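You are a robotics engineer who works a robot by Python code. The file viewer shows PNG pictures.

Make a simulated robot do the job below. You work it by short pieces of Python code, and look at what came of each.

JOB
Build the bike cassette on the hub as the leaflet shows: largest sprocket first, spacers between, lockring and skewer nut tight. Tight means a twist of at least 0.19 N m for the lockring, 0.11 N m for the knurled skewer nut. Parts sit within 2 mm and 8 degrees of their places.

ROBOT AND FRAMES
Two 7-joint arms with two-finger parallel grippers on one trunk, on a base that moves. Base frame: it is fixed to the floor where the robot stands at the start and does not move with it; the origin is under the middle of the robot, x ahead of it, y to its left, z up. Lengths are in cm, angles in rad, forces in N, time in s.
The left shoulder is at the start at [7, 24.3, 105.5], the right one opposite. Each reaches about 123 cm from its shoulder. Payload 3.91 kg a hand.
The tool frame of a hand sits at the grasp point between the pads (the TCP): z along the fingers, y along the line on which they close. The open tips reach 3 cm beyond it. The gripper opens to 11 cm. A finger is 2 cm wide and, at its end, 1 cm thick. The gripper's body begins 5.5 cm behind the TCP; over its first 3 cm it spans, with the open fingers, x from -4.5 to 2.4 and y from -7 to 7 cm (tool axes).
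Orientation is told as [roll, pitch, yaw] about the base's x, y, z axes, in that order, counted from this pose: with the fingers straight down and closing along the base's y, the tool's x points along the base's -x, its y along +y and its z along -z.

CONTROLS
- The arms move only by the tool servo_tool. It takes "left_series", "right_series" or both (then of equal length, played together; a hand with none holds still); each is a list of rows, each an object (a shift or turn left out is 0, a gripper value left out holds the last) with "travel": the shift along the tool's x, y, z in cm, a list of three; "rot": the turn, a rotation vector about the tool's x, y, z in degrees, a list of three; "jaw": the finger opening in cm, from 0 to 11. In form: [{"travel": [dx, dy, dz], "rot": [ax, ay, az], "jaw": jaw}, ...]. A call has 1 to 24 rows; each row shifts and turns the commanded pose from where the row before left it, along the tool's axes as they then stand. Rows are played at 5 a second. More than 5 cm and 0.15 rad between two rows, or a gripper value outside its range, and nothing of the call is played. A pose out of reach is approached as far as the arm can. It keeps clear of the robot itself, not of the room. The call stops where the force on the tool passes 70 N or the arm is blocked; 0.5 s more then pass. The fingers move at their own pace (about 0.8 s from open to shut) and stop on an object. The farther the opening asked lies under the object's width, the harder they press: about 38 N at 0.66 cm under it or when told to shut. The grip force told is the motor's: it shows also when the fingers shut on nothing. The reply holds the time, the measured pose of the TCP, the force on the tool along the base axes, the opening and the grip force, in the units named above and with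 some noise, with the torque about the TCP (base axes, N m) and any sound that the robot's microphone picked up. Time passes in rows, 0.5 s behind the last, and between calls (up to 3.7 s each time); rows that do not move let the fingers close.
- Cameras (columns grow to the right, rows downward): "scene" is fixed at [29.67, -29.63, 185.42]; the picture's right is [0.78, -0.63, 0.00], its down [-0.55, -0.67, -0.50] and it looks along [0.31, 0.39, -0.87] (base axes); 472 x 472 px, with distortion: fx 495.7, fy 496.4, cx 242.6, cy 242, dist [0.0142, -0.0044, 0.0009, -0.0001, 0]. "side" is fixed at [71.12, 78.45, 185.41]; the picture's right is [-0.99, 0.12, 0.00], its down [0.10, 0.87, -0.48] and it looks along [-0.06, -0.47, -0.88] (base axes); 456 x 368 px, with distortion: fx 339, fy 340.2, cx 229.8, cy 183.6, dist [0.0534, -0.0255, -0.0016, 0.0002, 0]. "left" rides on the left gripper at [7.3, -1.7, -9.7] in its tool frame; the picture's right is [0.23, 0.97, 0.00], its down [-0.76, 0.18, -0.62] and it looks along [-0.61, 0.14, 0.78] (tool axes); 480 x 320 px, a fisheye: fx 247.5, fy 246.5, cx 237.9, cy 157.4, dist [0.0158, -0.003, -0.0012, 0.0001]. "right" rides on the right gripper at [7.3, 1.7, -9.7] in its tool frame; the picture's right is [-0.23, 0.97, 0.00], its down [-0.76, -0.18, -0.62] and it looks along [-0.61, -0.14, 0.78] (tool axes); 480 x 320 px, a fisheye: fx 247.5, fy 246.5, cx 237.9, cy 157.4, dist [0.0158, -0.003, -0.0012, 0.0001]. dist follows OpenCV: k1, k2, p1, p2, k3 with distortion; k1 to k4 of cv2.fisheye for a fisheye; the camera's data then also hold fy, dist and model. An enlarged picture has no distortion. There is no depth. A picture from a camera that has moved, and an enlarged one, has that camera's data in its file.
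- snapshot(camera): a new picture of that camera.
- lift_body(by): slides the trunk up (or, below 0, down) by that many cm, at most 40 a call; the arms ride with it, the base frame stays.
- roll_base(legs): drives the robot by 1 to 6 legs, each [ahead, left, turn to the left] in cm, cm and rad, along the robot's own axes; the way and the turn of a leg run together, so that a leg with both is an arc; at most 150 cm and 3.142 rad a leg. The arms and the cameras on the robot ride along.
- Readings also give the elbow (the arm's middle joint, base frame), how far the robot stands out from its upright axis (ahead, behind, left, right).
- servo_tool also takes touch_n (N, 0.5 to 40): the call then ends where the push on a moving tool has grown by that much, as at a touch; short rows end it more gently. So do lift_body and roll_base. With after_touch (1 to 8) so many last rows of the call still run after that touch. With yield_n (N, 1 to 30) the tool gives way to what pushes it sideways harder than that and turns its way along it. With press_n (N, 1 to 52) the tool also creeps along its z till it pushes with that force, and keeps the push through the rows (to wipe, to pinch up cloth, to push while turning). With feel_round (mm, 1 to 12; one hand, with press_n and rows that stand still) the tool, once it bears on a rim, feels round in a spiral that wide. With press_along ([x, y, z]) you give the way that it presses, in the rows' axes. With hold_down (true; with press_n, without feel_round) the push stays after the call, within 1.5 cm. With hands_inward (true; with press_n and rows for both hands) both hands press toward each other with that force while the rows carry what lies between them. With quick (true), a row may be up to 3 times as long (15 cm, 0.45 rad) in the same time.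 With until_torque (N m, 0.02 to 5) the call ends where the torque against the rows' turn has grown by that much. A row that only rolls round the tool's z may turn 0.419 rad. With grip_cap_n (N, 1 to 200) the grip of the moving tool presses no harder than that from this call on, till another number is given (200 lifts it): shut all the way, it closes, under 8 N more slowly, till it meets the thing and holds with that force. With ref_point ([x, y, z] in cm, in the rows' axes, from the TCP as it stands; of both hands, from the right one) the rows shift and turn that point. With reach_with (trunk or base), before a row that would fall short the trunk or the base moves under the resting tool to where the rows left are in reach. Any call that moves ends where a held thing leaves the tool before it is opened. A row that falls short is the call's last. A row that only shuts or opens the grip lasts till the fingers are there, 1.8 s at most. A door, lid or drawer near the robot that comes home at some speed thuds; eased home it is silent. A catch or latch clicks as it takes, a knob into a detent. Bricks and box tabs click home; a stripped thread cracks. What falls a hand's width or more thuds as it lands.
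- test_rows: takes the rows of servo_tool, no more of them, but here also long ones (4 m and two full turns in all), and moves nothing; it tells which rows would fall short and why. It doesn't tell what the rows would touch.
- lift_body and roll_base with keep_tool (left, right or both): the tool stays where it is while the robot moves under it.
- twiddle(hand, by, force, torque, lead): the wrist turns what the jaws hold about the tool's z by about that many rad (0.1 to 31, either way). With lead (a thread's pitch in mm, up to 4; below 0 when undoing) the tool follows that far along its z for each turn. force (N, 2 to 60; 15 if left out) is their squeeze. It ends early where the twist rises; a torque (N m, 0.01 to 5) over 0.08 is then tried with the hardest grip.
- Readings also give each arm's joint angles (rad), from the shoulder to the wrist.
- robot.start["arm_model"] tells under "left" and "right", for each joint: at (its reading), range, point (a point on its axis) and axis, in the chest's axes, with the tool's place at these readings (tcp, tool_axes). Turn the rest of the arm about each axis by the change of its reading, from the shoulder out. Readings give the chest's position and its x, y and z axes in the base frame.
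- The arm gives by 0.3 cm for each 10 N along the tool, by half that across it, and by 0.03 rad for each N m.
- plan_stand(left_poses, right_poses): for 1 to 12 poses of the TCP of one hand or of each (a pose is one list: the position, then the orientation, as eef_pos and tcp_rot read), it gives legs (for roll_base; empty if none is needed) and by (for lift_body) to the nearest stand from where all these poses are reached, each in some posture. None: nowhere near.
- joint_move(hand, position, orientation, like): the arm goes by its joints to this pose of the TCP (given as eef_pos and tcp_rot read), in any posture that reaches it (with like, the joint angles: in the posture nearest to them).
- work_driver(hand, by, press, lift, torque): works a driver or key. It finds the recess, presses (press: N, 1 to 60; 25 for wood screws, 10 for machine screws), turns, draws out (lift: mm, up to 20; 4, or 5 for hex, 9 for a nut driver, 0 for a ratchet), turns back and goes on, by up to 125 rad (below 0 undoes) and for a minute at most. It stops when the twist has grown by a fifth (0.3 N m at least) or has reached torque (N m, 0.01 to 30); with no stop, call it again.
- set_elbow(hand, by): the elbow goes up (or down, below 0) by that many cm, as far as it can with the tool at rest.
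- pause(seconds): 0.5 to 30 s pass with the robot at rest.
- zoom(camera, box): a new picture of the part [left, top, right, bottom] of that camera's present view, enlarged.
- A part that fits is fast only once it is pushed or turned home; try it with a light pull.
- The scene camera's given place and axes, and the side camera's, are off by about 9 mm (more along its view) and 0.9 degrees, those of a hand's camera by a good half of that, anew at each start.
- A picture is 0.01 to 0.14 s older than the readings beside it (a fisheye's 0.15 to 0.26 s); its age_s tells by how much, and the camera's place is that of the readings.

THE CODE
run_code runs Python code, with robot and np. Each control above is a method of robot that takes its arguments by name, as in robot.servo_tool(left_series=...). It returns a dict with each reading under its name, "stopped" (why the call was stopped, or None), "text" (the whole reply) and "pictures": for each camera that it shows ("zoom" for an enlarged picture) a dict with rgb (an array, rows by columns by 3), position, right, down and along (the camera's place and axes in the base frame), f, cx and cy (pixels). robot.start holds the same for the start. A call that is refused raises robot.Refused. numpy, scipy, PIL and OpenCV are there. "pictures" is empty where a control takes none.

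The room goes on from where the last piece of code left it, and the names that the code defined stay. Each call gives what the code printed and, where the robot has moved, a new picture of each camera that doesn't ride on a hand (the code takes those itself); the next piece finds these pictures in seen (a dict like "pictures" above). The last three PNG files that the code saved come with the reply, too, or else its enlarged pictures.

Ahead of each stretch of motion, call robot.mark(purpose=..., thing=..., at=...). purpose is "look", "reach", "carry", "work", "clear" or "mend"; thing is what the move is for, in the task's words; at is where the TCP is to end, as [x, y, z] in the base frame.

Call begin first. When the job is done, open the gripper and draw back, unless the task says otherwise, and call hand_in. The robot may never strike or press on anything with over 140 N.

Request:
begin()

```text
The code runs in /workdir/runs/start0.
time: 0.0
left_eef_pos: [58.19, 27.1, 123.04]
left_tcp_rot: [0.0, 0.002, -0.001]
left_wrist_force: [0.6, -0.6, 0.3]
left_moment: [0.0, -0.03, -0.02]
left_width: 10.98
left_grip_force: 0.1
left_joint angles: [1.972, 0.97, -1.279, 2.002, 2.073, -2.011, 1.182]
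left_elbow: [37.09, 66.9, 119.43]
right_eef_pos: [62.22, -27.47, 125.13]
right_tcp_rot: [-0.001, 0.0, -0.001]
right_wrist_force: [-0.5, 0.7, 0.6]
right_moment: [0.01, 0.0, -0.03]
right_width: 10.99
right_grip_force: 0.0
right_joint angles: [-0.337, 2.375, 0.75, 1.894, -0.785, 1.545, -2.384]
right_elbow: [23.26, -59.85, 143.23]
trunk travel left (down, up): [-50.0, 44.0]
robot x, y, heading: [-0.34, 0.08, -0.002]
stands out: [67.9, 27.0, 75.9, 69.8]
chest position: [0.82, 0.05, 105.46]
chest axes: [[1.0, 0.0, -0.0074], [0.0, 1.0, -0.0004], [0.0074, 0.0004, 1.0]]
at 0 s; pictures: scene, side
```

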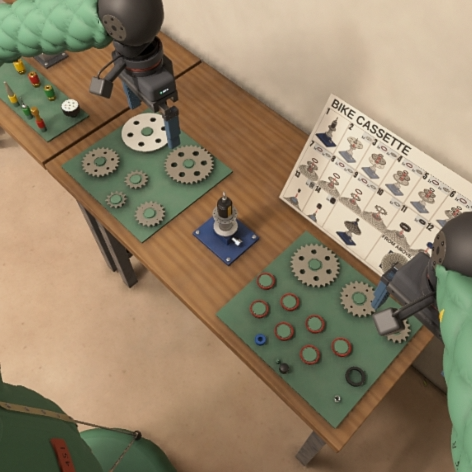

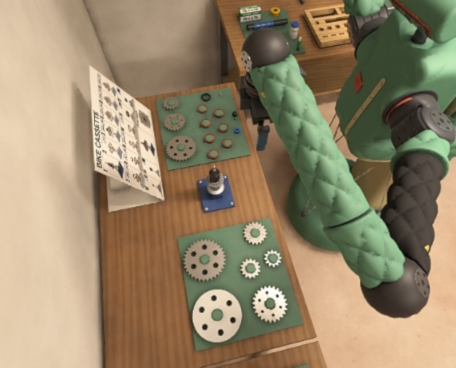

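```python
from PIL import Image
print(robot.start.keys())
print(robot.start['text'])
for k,v in robot.start['pictures'].items(): print(k,{a:b for a,b in v.items() if a!='rgb'})
def save(p,name): Image.fromarray(np.asarray(p['rgb']).astype(np.uint8)).save(name)
r=robot.zoom(camera='scene',box=[272,85,472,285]); print(r['text']); p=r['pictures']['zoom']; print(p['rgb'].shape,{a:b for a,b in p.items() if a!='rgb'}); save(p,'a.png')
r=robot.zoom(camera='scene',box=[210,220,430,440]); save(r['pictures']['zoom'],'b.png')
r=robot.zoom(camera='scene',box=[55,85,275,305]); save(r['pictures']['zoom'],'c.png')
```

```text
dict_keys(['stopped', 'text', 'time', 'left_eef_pos', 'left_tcp_rot', 'left_wrist_force', 'left_moment', 'left_width', 'left_grip_force', 'left_joint angles', 'left_elbow', 'right_eef_pos', 'right_tcp_rot', 'right_wrist_force', 'right_moment', 'right_width', 'right_grip_force', 'right_joint angles', 'right_elbow', 'trunk travel left (down, up)', 'robot x, y, heading', 'stands out', 'chest position', 'chest axes', 'pictures', 'arm_model'])
time: 0.0
left_eef_pos: [58.19, 27.1, 123.04]
left_tcp_rot: [0.0, 0.002, -0.001]
left_wrist_force: [0.6, -0.6, 0.3]
left_moment: [0.0, -0.03, -0.02]
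left_width: 10.98
left_grip_force: 0.1
left_joint angles: [1.972, 0.97, -1.279, 2.002, 2.073, -2.011, 1.182]
left_elbow: [37.09, 66.9, 119.43]
right_eef_pos: [62.22, -27.47, 125.13]
right_tcp_rot: [-0.001, 0.0, -0.001]
right_wrist_force: [-0.5, 0.7, 0.6]
right_moment: [0.01, 0.0, -0.03]
right_width: 10.99
right_grip_force: 0.0
right_joint angles: [-0.337, 2.375, 0.75, 1.894, -0.785, 1.545, -2.384]
right_elbow: [23.26, -59.85, 143.23]
trunk travel left (down, up): [-50.0, 44.0]
robot x, y, heading: [-0.34, 0.08, -0.002]
stands out: [67.9, 27.0, 75.9, 69.8]
chest position: [0.82, 0.05, 105.46]
chest axes: [[1.0, 0.0, -0.0074], [0.0, 1.0, -0.0004], [0.0074, 0.0004, 1.0]]
scene {'position': array([ 29.67, -29.63, 185.42]), 'right': array([ 0.7764, -0.6302,  0.    ]), 'down': array([-0.546 , -0.6727, -0.4993]), 'along': array([ 0.3147,  0.3877, -0.8664]), 'f': 495.7, 'cx': 242.6, 'cy': 242.0, 'fy': 496.4, 'dist': array([ 0.0142, -0.0044,  0.0009, -0.0001,  0.    ]), 'model': 'radial', 'age_s': 0.051}
right {'position': array([ 55.05, -25.63, 134.84]), 'right': array([ 0.229 ,  0.9734, -0.0025]), 'down': array([ 0.7624, -0.1777,  0.6222]), 'along': array([ 0.6052, -0.1444, -0.7828]), 'f': 247.5, 'cx': 237.9, 'cy': 157.4, 'fy': 246.5, 'dist': array([ 0.0158, -0.003 , -0.0012,  0.0001]), 'model': 'fisheye', 'age_s': 0.179}
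left {'position': array([ 50.92,  25.31, 132.85]), 'right': array([-0.2278,  0.9737,  0.0015]), 'down': array([0.7636, 0.1777, 0.6207]), 'along': array([ 0.6041,  0.1426, -0.7841]), 'f': 247.5, 'cx': 237.9, 'cy': 157.4, 'fy': 246.5, 'dist': array([ 0.0158, -0.003 , -0.0012,  0.0001]), 'model': 'fisheye', 'age_s': 0.193}
side {'position': array([ 71.12,  78.45, 185.41]), 'right': array([-0.9929,  0.1186,  0.    ]), 'down': array([ 0.1042,  0.8719, -0.4784]), 'along': array([-0.0568, -0.475 , -0.8782]), 'f': 339.0, 'cx': 229.8, 'cy': 183.6, 'fy': 340.2, 'dist': array([ 0.0534, -0.0255, -0.0016,  0.0002,  0.    ]), 'model': 'radial', 'age_s': 0.036}
2.36 times; it has an f, cx and cy of its own
(472, 472, 3) {'position': array([ 29.67, -29.63, 185.42]), 'right': array([ 0.7764, -0.6302,  0.    ]), 'down': array([-0.546 , -0.6727, -0.4993]), 'along': array([ 0.3147,  0.3877, -0.8664]), 'f': 1171.8, 'cx': -69.2, 'cy': 370.4, 'age_s': 0.051}
at 0 s; pictures: a.png, b.png, c.png
```

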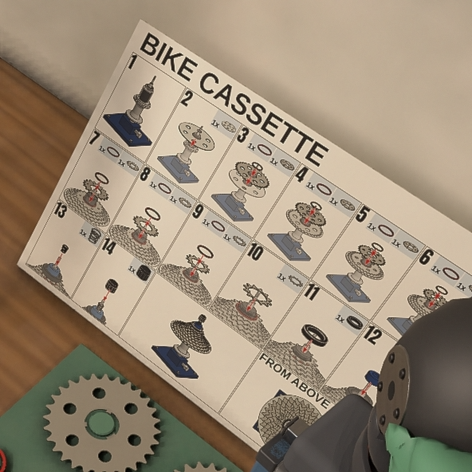

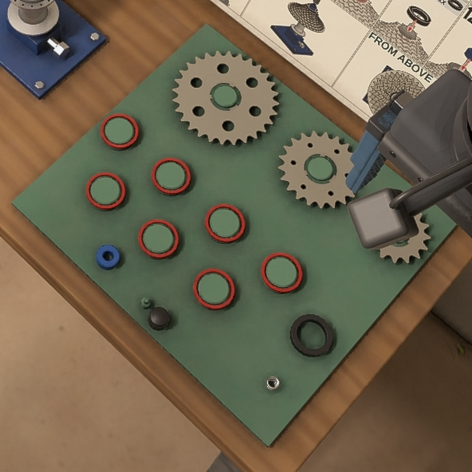

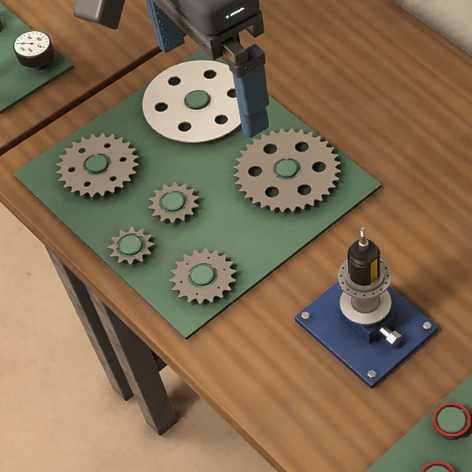

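```python
def zm(cam,box,name=None):
    r=robot.zoom(camera=cam,box=box); p=r['pictures']['zoom']
    if name: 
        im=Image.fromarray(np.asarray(p['rgb']).astype(np.uint8)); im=im.resize((im.width*2,im.height*2),Image.BICUBIC); im.save(name)
    return p
zm('scene',[305,100,395,190],'a.png')
zm('scene',[275,145,365,235],'b.png')
zm('scene',[375,135,472,232],'c.png')
```

```text
at 0 s; pictures: a.png, b.png, c.png
```

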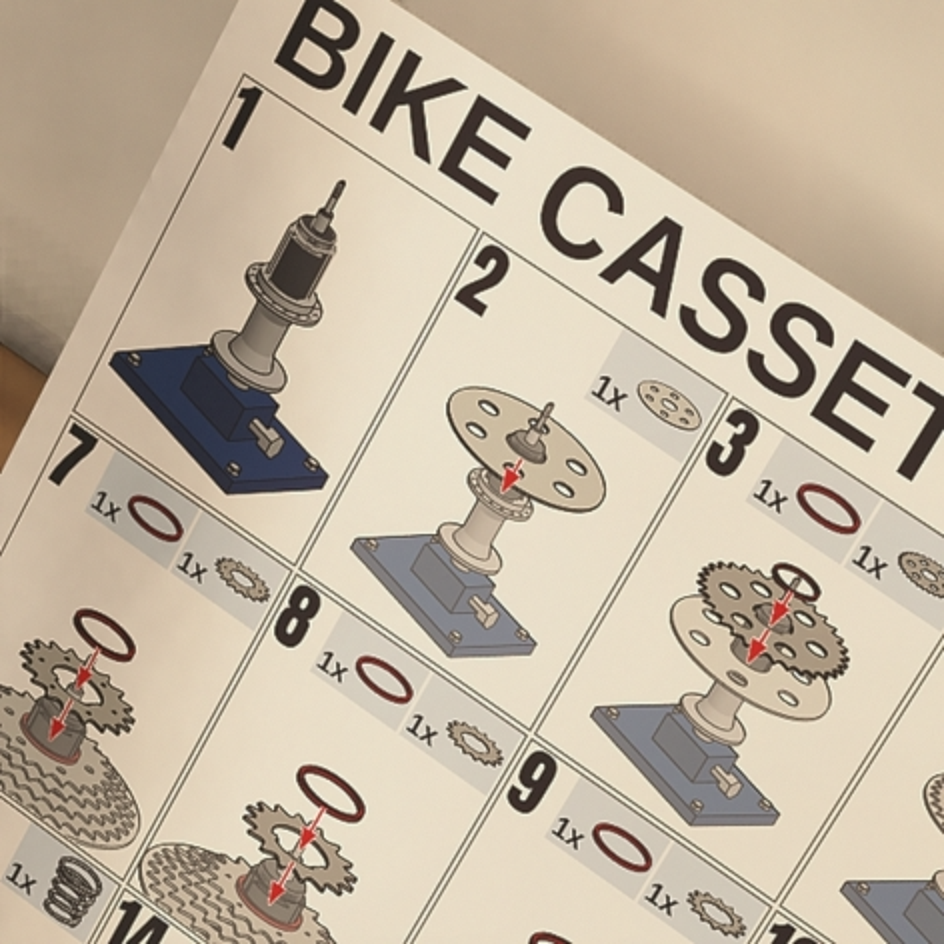

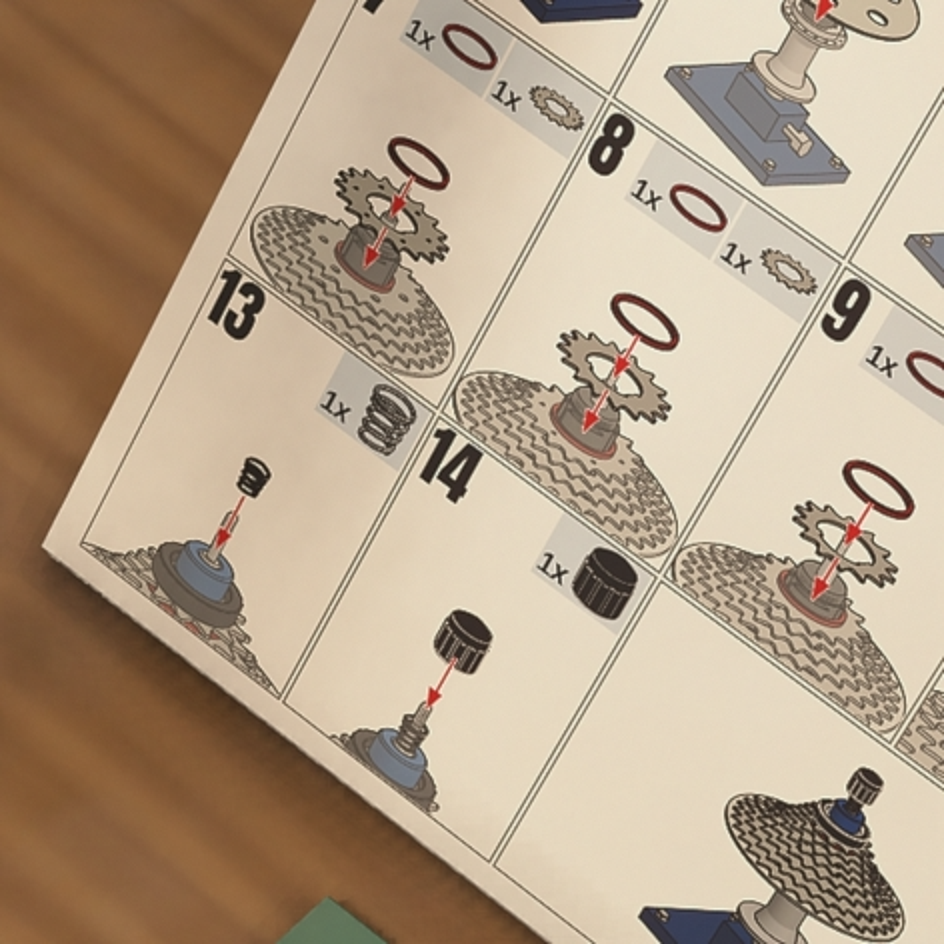

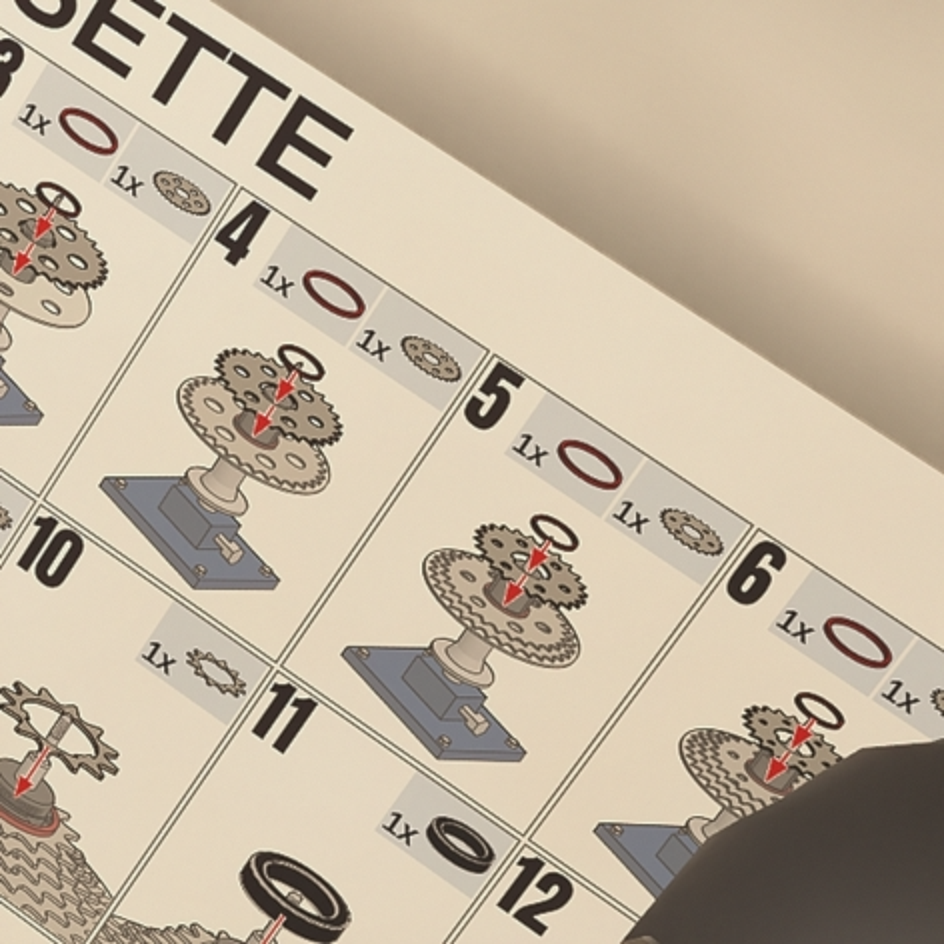

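```python
zm('scene',[345,185,445,285],'a.png')
zm('side',[80,60,200,220],'b.png')
r=robot.snapshot(camera='right'); 
im=Image.fromarray(r['pictures']['right']['rgb']); im.resize((960,640),Image.BICUBIC).save('c.png')
```

```text
at 0 s; pictures: a.png, b.png, c.png
```

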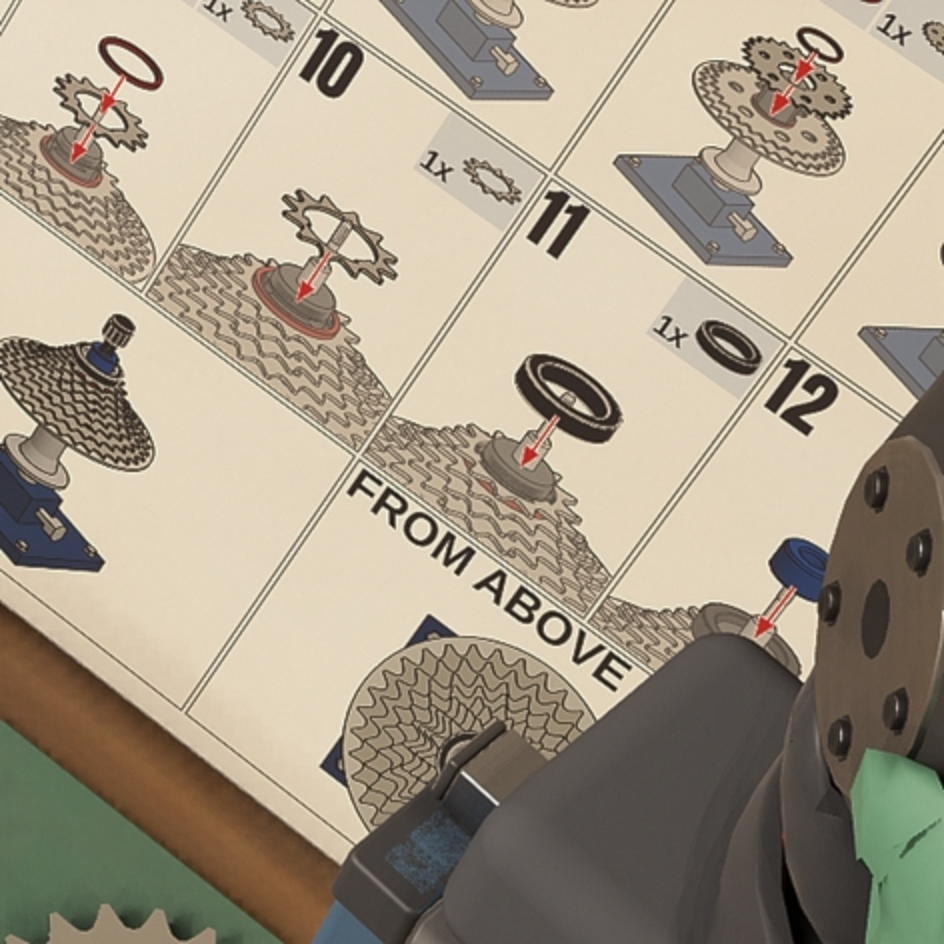

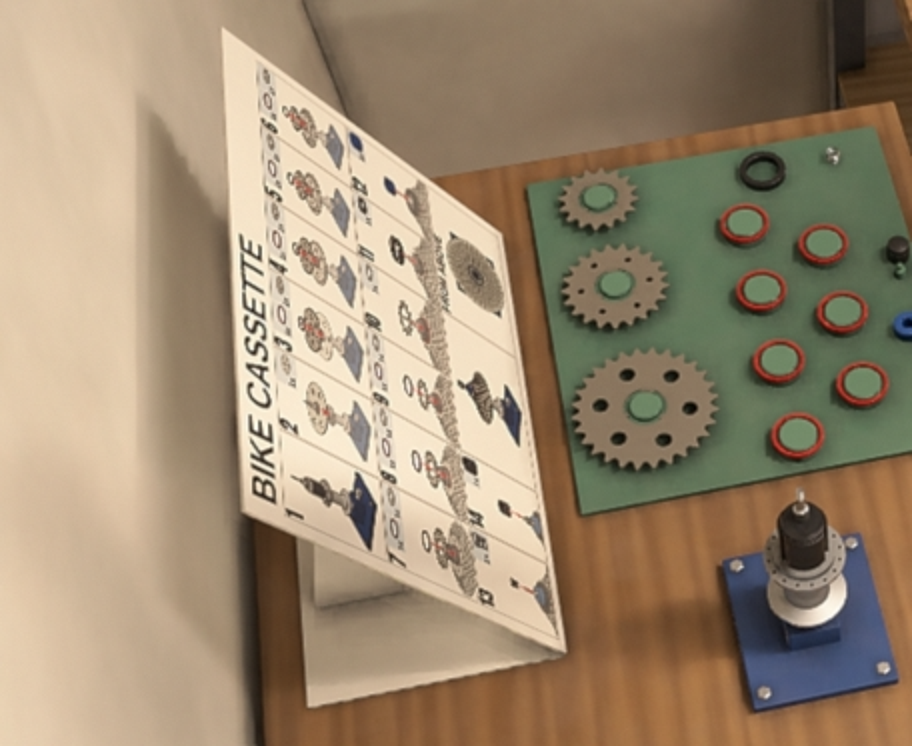

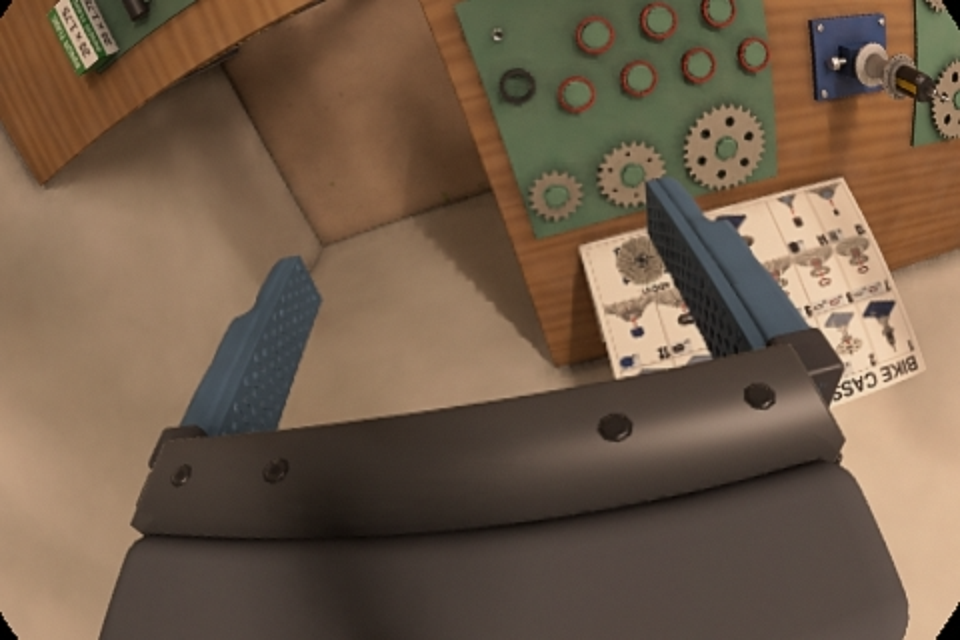

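```python
zm('scene',[186,185,266,265],'a.png')
zm('side',[175,150,255,215],'b.png')
zm('right',[400,0,480,54],'c.png')
```

```text
at 0 s; pictures: a.png, b.png, c.png
```

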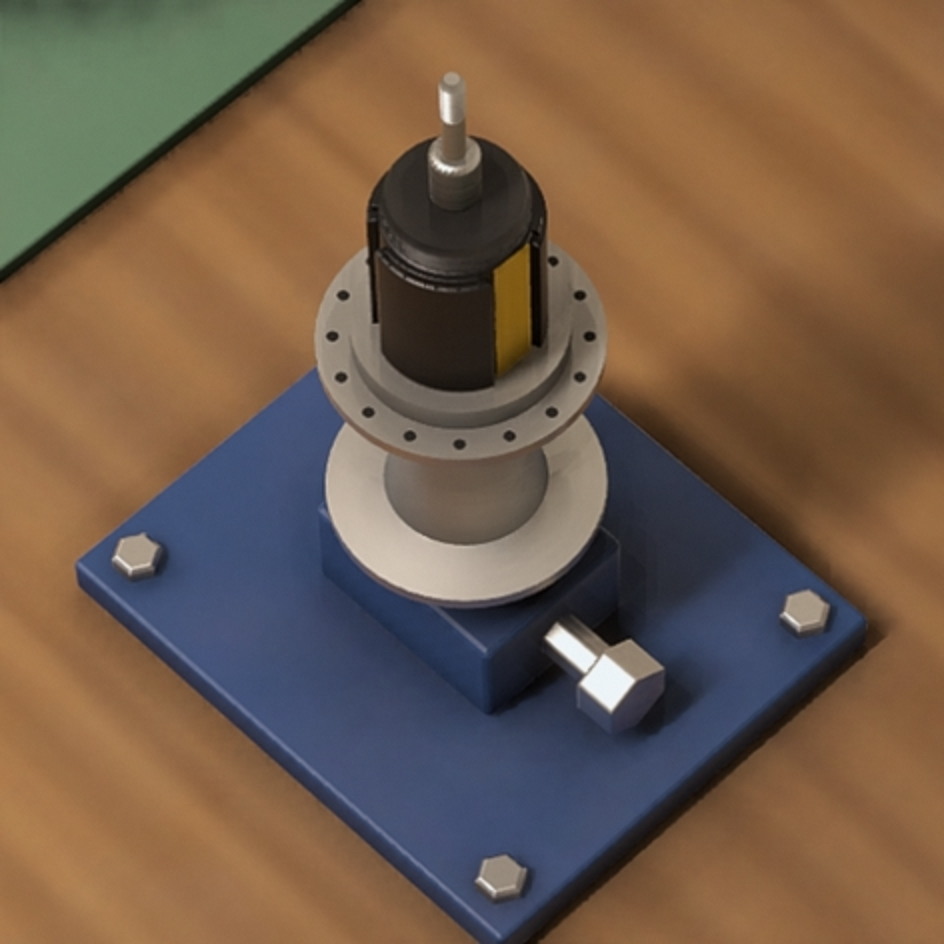

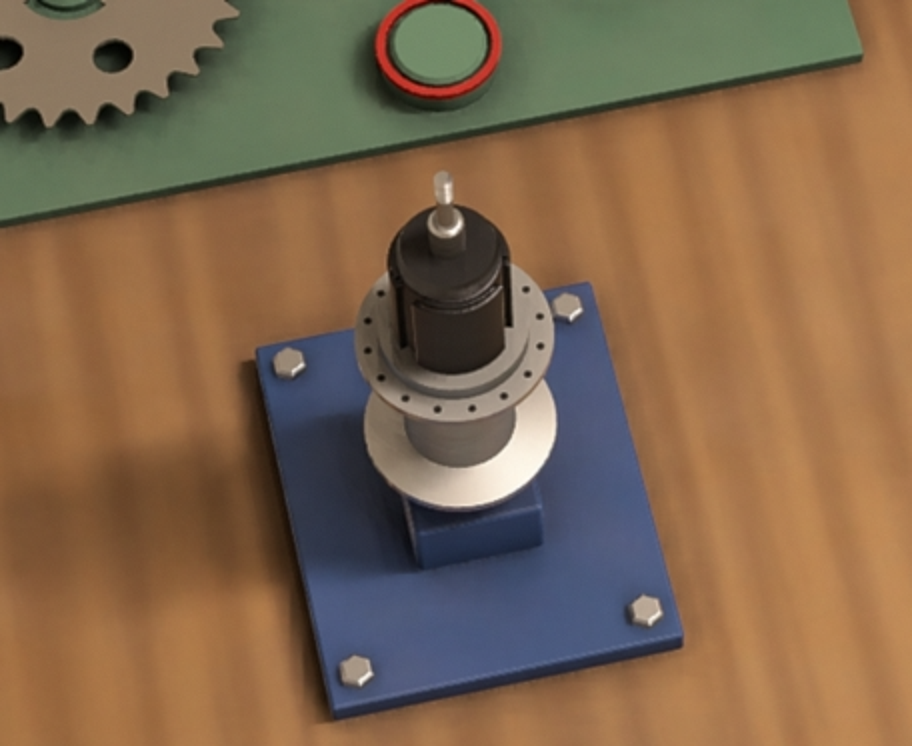

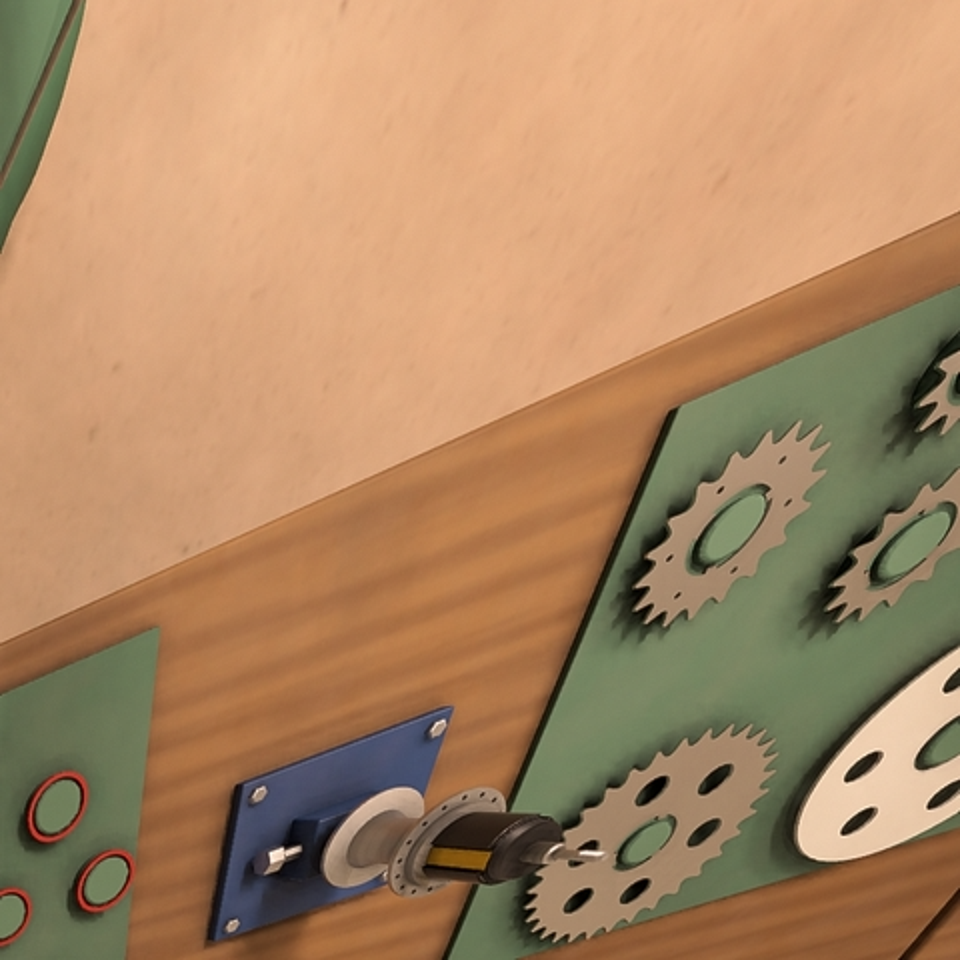

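```python
zm('scene',[150,125,230,205],'a.png')
zm('scene',[90,155,170,235],'b.png')
zm('scene',[245,325,375,425],'c.png')
```

```text
at 0 s; pictures: a.png, b.png, c.png
```

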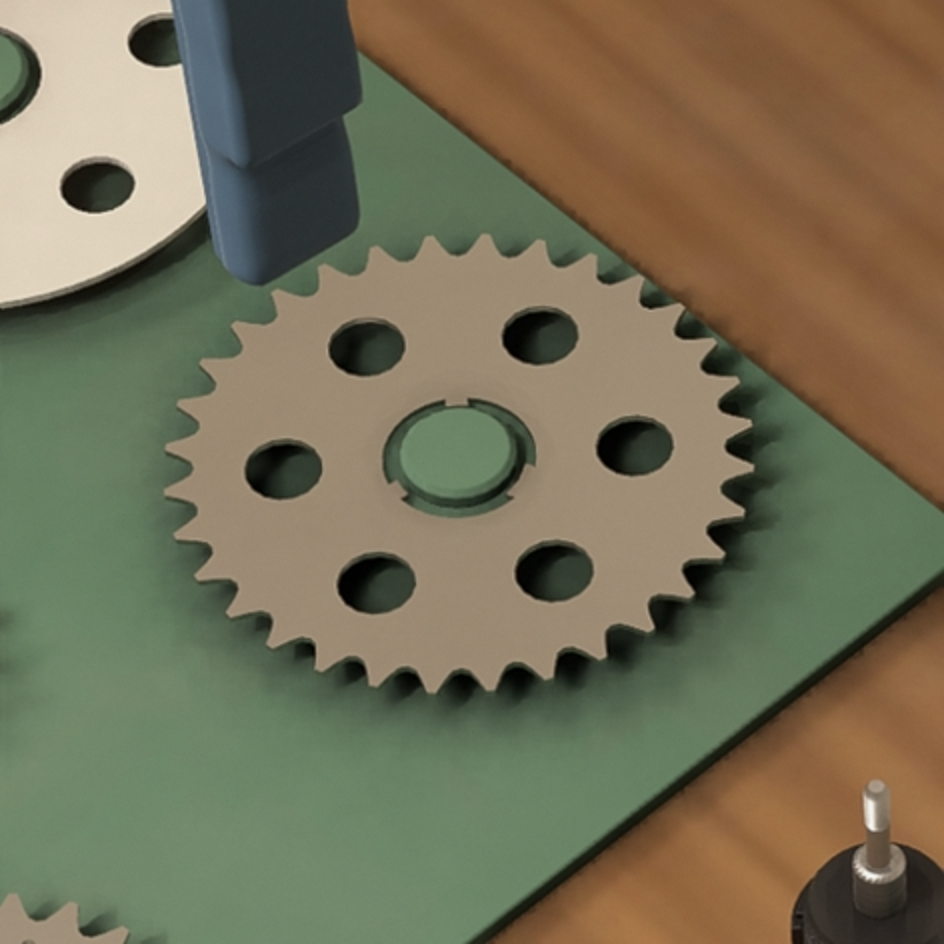

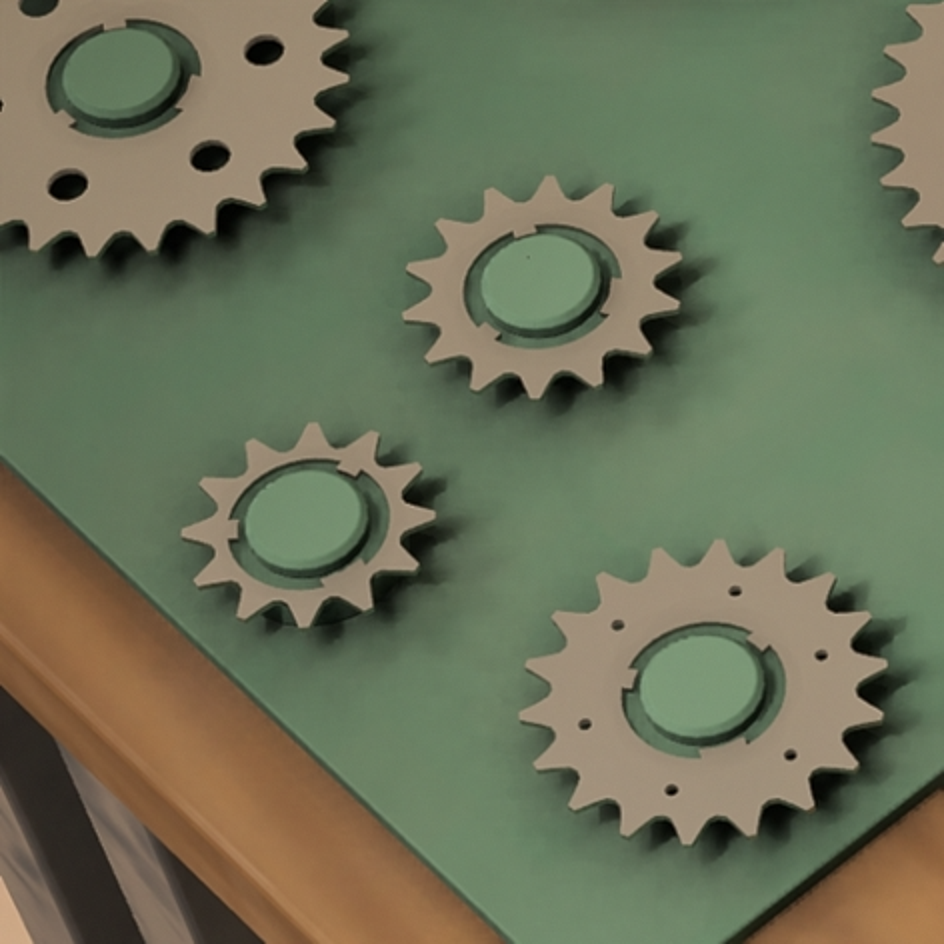

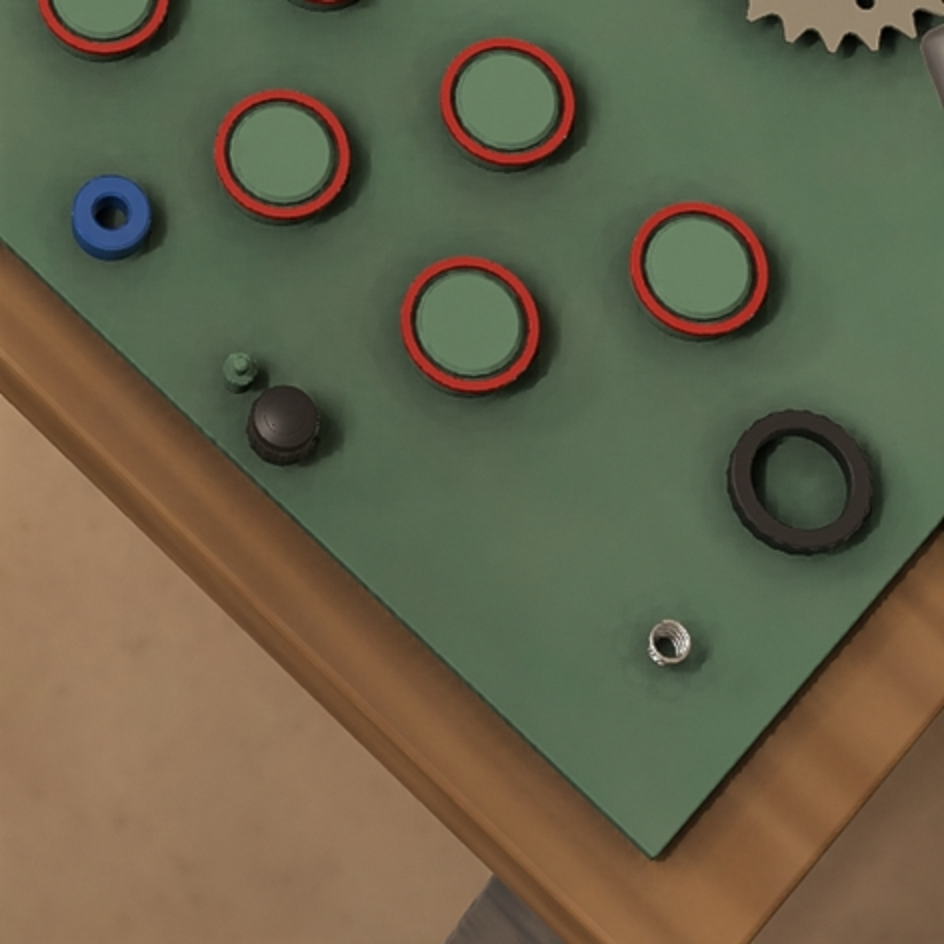

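```python
r=robot.snapshot(camera='left'); print(r['text'])
im=Image.fromarray(r['pictures']['left']['rgb']); im.resize((960,640),Image.BICUBIC).save('a.png')
p=zm('left',[120,0,320,160],'b.png'); print({a:b for a,b in p.items() if a!='rgb'},p['rgb'].shape)
p=zm('right',[230,0,400,130],'c.png'); print({a:b for a,b in p.items() if a!='rgb'},p['rgb'].shape)
print(robot.start['arm_model'])
```

```text
taken
{'position': array([ 50.92,  25.31, 132.85]), 'right': array([-0.2278,  0.9737,  0.0015]), 'down': array([0.7636, 0.1777, 0.6207]), 'along': array([ 0.6041,  0.1426, -0.7841]), 'f': 478.5, 'cx': 288.5, 'cy': 430.6, 'age_s': 0.193} (480, 480, 3)
{'position': array([ 55.05, -25.63, 134.84]), 'right': array([ 0.229 ,  0.9734, -0.0025]), 'down': array([ 0.7624, -0.1777,  0.6222]), 'along': array([ 0.6052, -0.1444, -0.7828]), 'f': 505.6, 'cx': 18.5, 'cy': 492.8, 'age_s': 0.179} (480, 480, 3)
{'left': {'at': [1.97309, 0.97075, -1.27968, 2.00277, 2.0738, -2.01097, 1.18106], 'range': [[-1.15192, 2.96706], [-0.40143, 2.56563], [-2.56563, 2.56563], [0.03491, 2.51327], [-2.86234, 2.86234], [-2.00713, 2.00713], [-3.00197, 3.00197]], 'point': [[6.22, 15.55, 0.12], [6.22, 24.21, 0.13], [14.62, 37.6, 3.78], [36.49, 66.83, 14.45], [44.59, 55.41, 22.99], [56.06, 27.0, 37.6], [56.14, 27.0, 32.1]], 'axis': [[0.0, -1.0, -0.0004], [-0.3983, -0.0003, 0.9173], [-0.5179, -0.8253, -0.2252], [0.5988, -0.1617, -0.7844], [-0.338, 0.8368, -0.4306], [-0.9248, -0.3802, -0.0129], [-0.0139, -0.0003, 0.9999]], 'slides': [False, False, False, False, False, False, False], 'tcp': [56.33, 27.01, 18.61], 'tool_axes': [[-0.9999, -0.0003, -0.0139], [-0.0003, 1.0, 0.0003], [0.0139, 0.0003, -0.9999]]}, 'right': {'at': [-0.33737, 2.37627, 0.75102, 1.89298, -0.78592, 1.54392, -2.38412], 'range': [[-1.15192, 2.96706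], [-0.40143, 2.56563], [-2.56563, 2.56563], [0.03491, 2.51327], [-2.86234, 2.86234], [-2.00713, 2.00713], [-3.00197, 3.00197]], 'point': [[6.22, -15.63, 0.11], [6.22, -24.29, 0.11], [10.01, -35.53, 11.17], [21.99, -59.94, 37.77], [35.42, -50.84, 40.17], [60.11, -27.55, 39.62], [60.19, -27.55, 34.12]], 'axis': [[0.0, -1.0, -0.0004], [-0.9461, -0.0001, 0.324], [0.2336, -0.693, 0.682], [-0.4815, 0.5269, 0.7004], [0.7273, 0.6861, -0.0161], [-0.6863, 0.7273, -0.0098], [0.0146, 0.0002, -0.9999]], 'slides': [False, False, False, False, False, False, False], 'tcp': [60.39, -27.55, 20.62], 'tool_axes': [[-0.9999, 0.0011, -0.0146], [0.0011, 1.0, 0.0003], [0.0146, 0.0002, -0.9999]]}}
at 0 s; pictures: a.png, b.png, c.png
```

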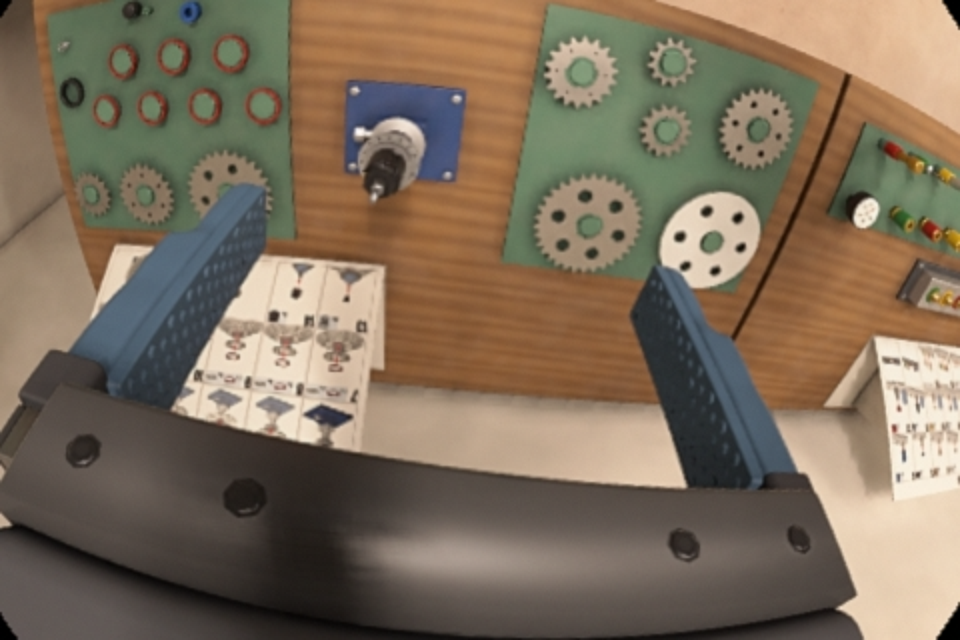

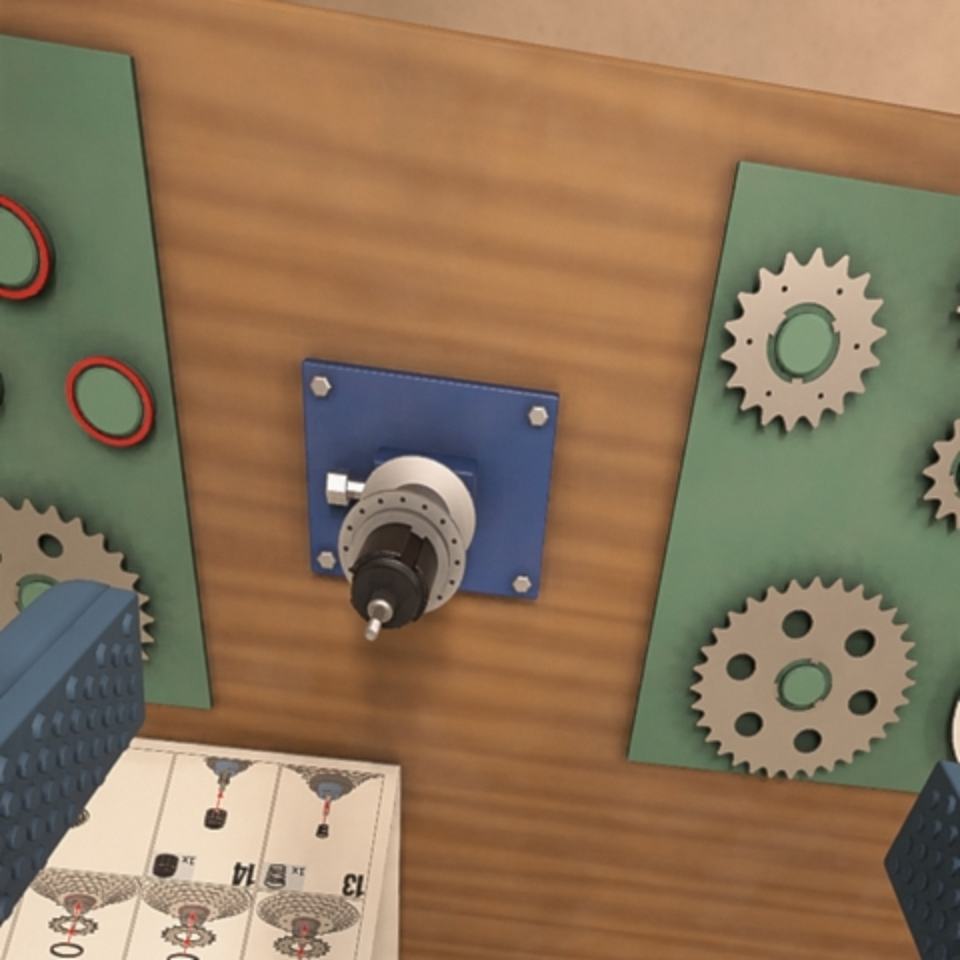

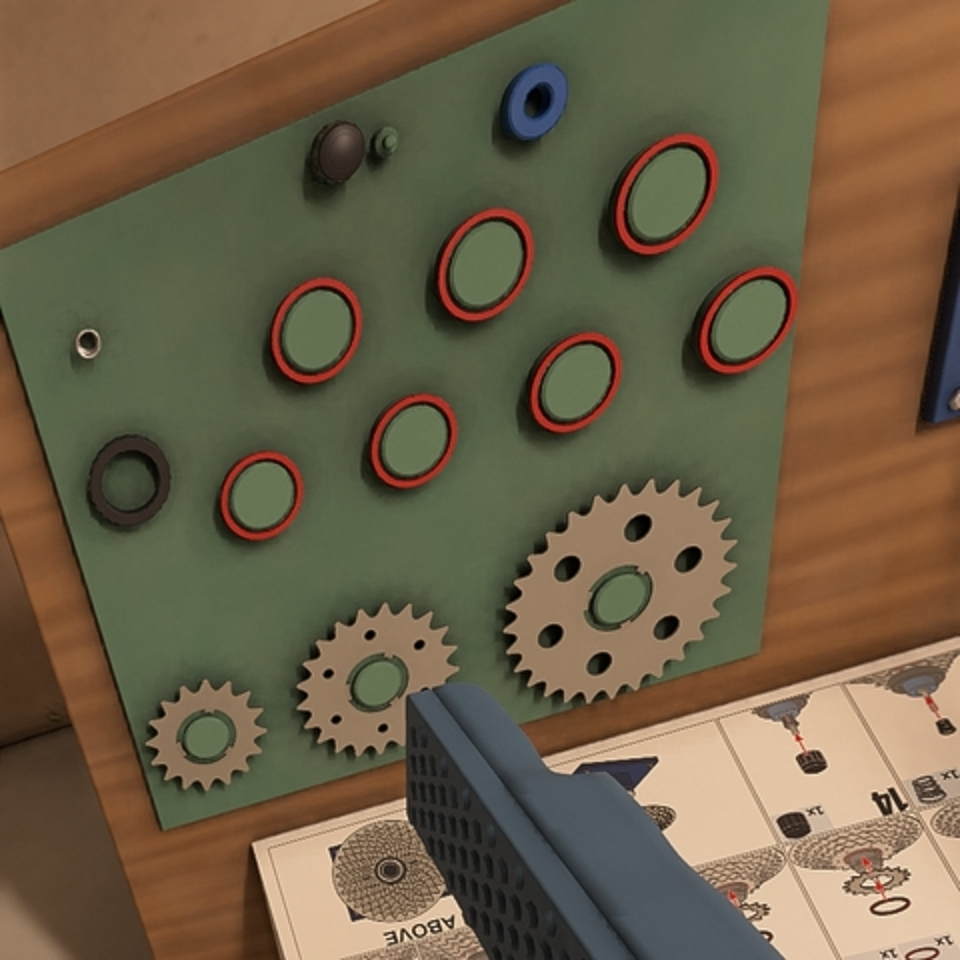

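```python
import cv2, pickle
from scipy.spatial.transform import Rotation as Rot
from scipy.optimize import least_squares
np.set_printoptions(precision=3,suppress=True,linewidth=160)
def camR(c): 
    M=np.array([c['right'],c['down'],c['along']],float)
    U,S,Vt=np.linalg.svd(M); return U@Vt   # rows
def proj_c(c,X):
    X=np.atleast_2d(X); x=X[:,0]/X[:,2]; y=X[:,1]/X[:,2]
    m=c.get('model')
    if m=='radial':
        k1,k2,p1,p2,k3=c['dist']; r2=x*x+y*y; s=1+k1*r2+k2*r2**2+k3*r2**3
        xd=x*s+2*p1*x*y+p2*(r2+2*x*x); yd=y*s+p1*(r2+2*y*y)+2*p2*x*y
    elif m=='fisheye':
        rr=np.hypot(X[:,0],X[:,1]); th=np.arctan2(rr,X[:,2]); k=c['dist']
        td=th*(1+k[0]*th**2+k[1]*th**4+k[2]*th**6+k[3]*th**8)
        xd=td*X[:,0]/np.maximum(rr,1e-9); yd=td*X[:,1]/np.maximum(rr,1e-9)
    else: xd,yd=x,y
    return np.c_[c['f']*xd+c['cx'],c.get('fy',c['f'])*yd+c['cy']]
def proj(c,P):
    P=np.atleast_2d(np.asarray(P,float)); return proj_c(c,(P-c['position'])@camR(c).T)
def ray_c(c,uv):
    uv=np.atleast_2d(np.asarray(uv,float)); K=np.array([[c['f'],0,c['cx']],[0,c.get('fy',c['f']),c['cy']],[0,0,1.]])
    m=c.get('model')
    if m=='radial': n=cv2.undistortPoints(uv[:,None,:],K,np.array(c['dist']))[:,0]
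    elif m=='fisheye': n=cv2.fisheye.undistortPoints(uv[:,None,:].copy(),K,np.array(c['dist']))[:,0]
    else: n=(uv-[c['cx'],c['cy']])/c['f']
    d=np.c_[n,np.ones(len(n))]; return d/np.linalg.norm(d,axis=1)[:,None]
def ray(c,uv): return ray_c(c,uv)@camR(c)
def onz(c,uv,z):
    d=ray(c,uv); t=(z-c['position'][2])/d[:,2]; return c['position']+d*t[:,None]
def tri(obs):
    A=np.zeros((3,3));b=np.zeros(3)
    for c,uv in obs:
        d=ray(c,uv)[0]; M=np.eye(3)-np.outer(d,d); A+=M; b+=M@c['position']
    P=np.linalg.solve(A,b)
    return P,[float(np.linalg.norm(np.cross(P-c['position'],ray(c,uv)[0]))) for c,uv in obs]
S=robot.start['pictures']
rough={
'disc':[(147,131),(217,315),(356,121),None],
'L1':[(189,164),(204,259),(295,113),None],
'L3':[(100,161),(270,304),(379.5,65),None],
'L5':[(150,213),(254,233),(291,36.5),None],
'L7':[(136,179.5),(250,268),(333,65),None],
'L8':[(116,199),(273,258),(336,31),None],
'R2':[(315,265),(180,147),None,(363.5,73.5)],
'R4':[(359,298),(176,121.5),(73,97.5),(316.5,87)],
'R6':[None,(172,102.5),(45.5,97),(278,98)],
'tip':[(224.3,192),(213.8,165.3),(186.5,100),None],
's1':[(266,281),(213,154),(131.5,52.5),(376.5,27.5)],
's2':[(290,302),(209,138),(102,52.5),(349,33)],
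's3':[(315.5,324),(205,123),(76,54),(319,39)],
's4':[(342,347),(201,109),(53,55.5),(288,47.5)],
's5':[(259.5,309),(227,143),(115.5,26.5),(359,6)],
's6':[(284.5,331),(222.5,127.5),(87,28.5),(329.5,10.5)],
's7':[(310,354),(218.5,113),(61.5,31),(297,17.5)],
'lock':[(356,376),(205.5,96.5),(36,46),(258.5,43)],
'spring':[(337.5,398.7),(220.5,93.5),(32,23),(249,17)],
'blue':[(260.3,339.3),(236,130),(95,6),None],
'nut':[(284,367.5),(235,113.5),(66,4.5),None],
}
cn=['scene','side','left','right']
P0={}
for k,v in rough.items():
    P,e=tri([(S[n],uv) for n,uv in zip(cn,v) if uv]); P0[k]=P; print(k,P,np.round(e,2))
```

```text
disc [72.432 64.015 77.909] [1.86 0.79 1.07]
L1 [74.859 46.671 77.765] [1.95 0.82 1.18]
L3 [56.071 62.992 77.686] [1.68 1.01 0.69]
L5 [57.236 39.773 77.26 ] [1.78 1.05 0.87]
L7 [60.434 51.4   77.371] [1.78 0.97 0.82]
L8 [52.58  49.083 77.447] [1.64 0.97 0.7 ]
R2 [80.147  2.171 76.748] [1.32 1.29 0.2 ]
R4 [ 81.499 -11.318  78.295] [1.42 1.32 1.84 0.49]
R6 [ 83.145 -21.99   78.024] [1.42 1.62 0.5 ]
tip [68.673 22.293 95.756] [1.66 0.99 1.49]
s1 [67.885  5.762 77.612] [1.75 1.34 1.71 0.2 ]
s2 [68.67  -1.907 77.777] [1.71 1.48 1.78 0.22]
s3 [69.521 -9.553 77.766] [1.61 1.6  1.84 0.38]
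s4 [ 70.438 -17.164  77.704] [1.58 1.77 1.92 0.38]
s5 [62.062  1.282 77.653] [1.75 1.34 1.68 0.19]
s6 [62.863 -6.316 77.85 ] [1.58 1.49 1.69 0.24]
s7 [ 63.651 -13.947  77.913] [1.57 1.61 1.78 0.43]
lock [ 68.094 -23.622  77.594] [1.42 1.64 1.67 0.42]
spring [ 61.613 -24.483  77.755] [1.46 1.71 1.7  0.37]
blue [57.506 -4.317 77.947] [1.73 1.61 1.65]
nut [ 57.086 -12.348  78.459] [1.46 1.54 1.63]
at 0 s; pictures: none, as the robot has not moved
```

```python
from scipy import ndimage as ndi
SZ={'scene':(472,472),'side':(456,368),'left':(480,320),'right':(480,320)}
def zoom_at(name,c,P,rad,minbox=None):
    P=np.asarray(P,float); W,H=SZ[name]
    a=np.linspace(0,2*np.pi,16,endpoint=False)
    pts=P+rad*np.c_[np.cos(a),np.sin(a),0*a]
    uv=proj(c,pts); lo=uv.min(0); hi=uv.max(0); m=(lo+hi)/2
    s=max((hi-lo).max(), minbox or W/6.0)/2
    box=[m[0]-s,m[1]-s,m[0]+s,m[1]+s]
    if box[0]<0: box[2]-=box[0]; box[0]=0
    if box[1]<0: box[3]-=box[1]; box[1]=0
    if box[2]>W: box[0]-=box[2]-W; box[2]=W
    if box[3]>H: box[1]-=box[3]-H; box[3]=H
    box=[max(0,int(round(box[0]))),max(0,int(round(box[1]))),int(round(box[2])),int(round(box[3]))]
    return robot.zoom(camera=name,box=box)['pictures']['zoom']
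def rect(p,P,half,n=300):
    # top view: image up = +x, image left = +y
    g=(np.arange(n)-(n-1)/2)*(2*half/n)
    U,V=np.meshgrid(g,g)
    W=np.c_[P[0]-V.ravel(),P[1]-U.ravel(),np.full(n*n,P[2])]
    uv=proj(p,W).astype(np.float32)
    return cv2.remap(np.ascontiguousarray(p['rgb']).astype(np.uint8),uv[:,0].reshape(n,n),uv[:,1].reshape(n,n),cv2.INTER_CUBIC)
def mosaic(ims,cols,name,labels=None):
    h=max(i.shape[0] for i in ims); w=max(i.shape[1] for i in ims); rows=(len(ims)+cols-1)//cols
    M=np.zeros((rows*h,cols*w,3),np.uint8)
    for i,im in enumerate(ims):
        im=np.ascontiguousarray(im).copy()
        if labels: cv2.putText(im,labels[i],(3,14),cv2.FONT_HERSHEY_SIMPLEX,0.45,(255,255,0),1)
        M[(i//cols)*h:(i//cols)*h+im.shape[0],(i%cols)*w:(i%cols)*w+im.shape[1]]=im
    Image.fromarray(M).save(name)
Z0={}; C0={}
for k,v in rough.items():
    if k in('tip',): continue
    for n,uv in zip(cn,v):
        if uv is None: continue
        c=onz(S[n],uv,77.7)[0]; C0[k,n]=c
        Z0[k,n]=zoom_at(n,S[n],c,8.2 if k in('disc','L1','R2') else 6 if k in('L3','R4') else 4.5)
ims=[];lb=[]
for k in ['disc','L1','R2','L3','R4']:
    for n in cn:
        if (k,n) in Z0: ims.append(rect(Z0[k,n],C0[k,n],8,320)); lb.append(k+' '+n)
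mosaic(ims,4,'a.png',lb)
ims=[];lb=[]
for k in ['L5','R6','L7','L8']:
    for n in cn:
        if (k,n) in Z0: ims.append(rect(Z0[k,n],C0[k,n],5,320)); lb.append(k+' '+n)
mosaic(ims,4,'b.png',lb)
ims=[];lb=[]
for k in ['s1','lock','spring','blue','nut']:
    for n in cn:
        if (k,n) in Z0: ims.append(rect(Z0[k,n],C0[k,n],3,240)); lb.append(k+' '+n)
mosaic(ims,4,'c.png',lb)
```

```text
at 0 s; pictures: a.png, b.png, c.png
```

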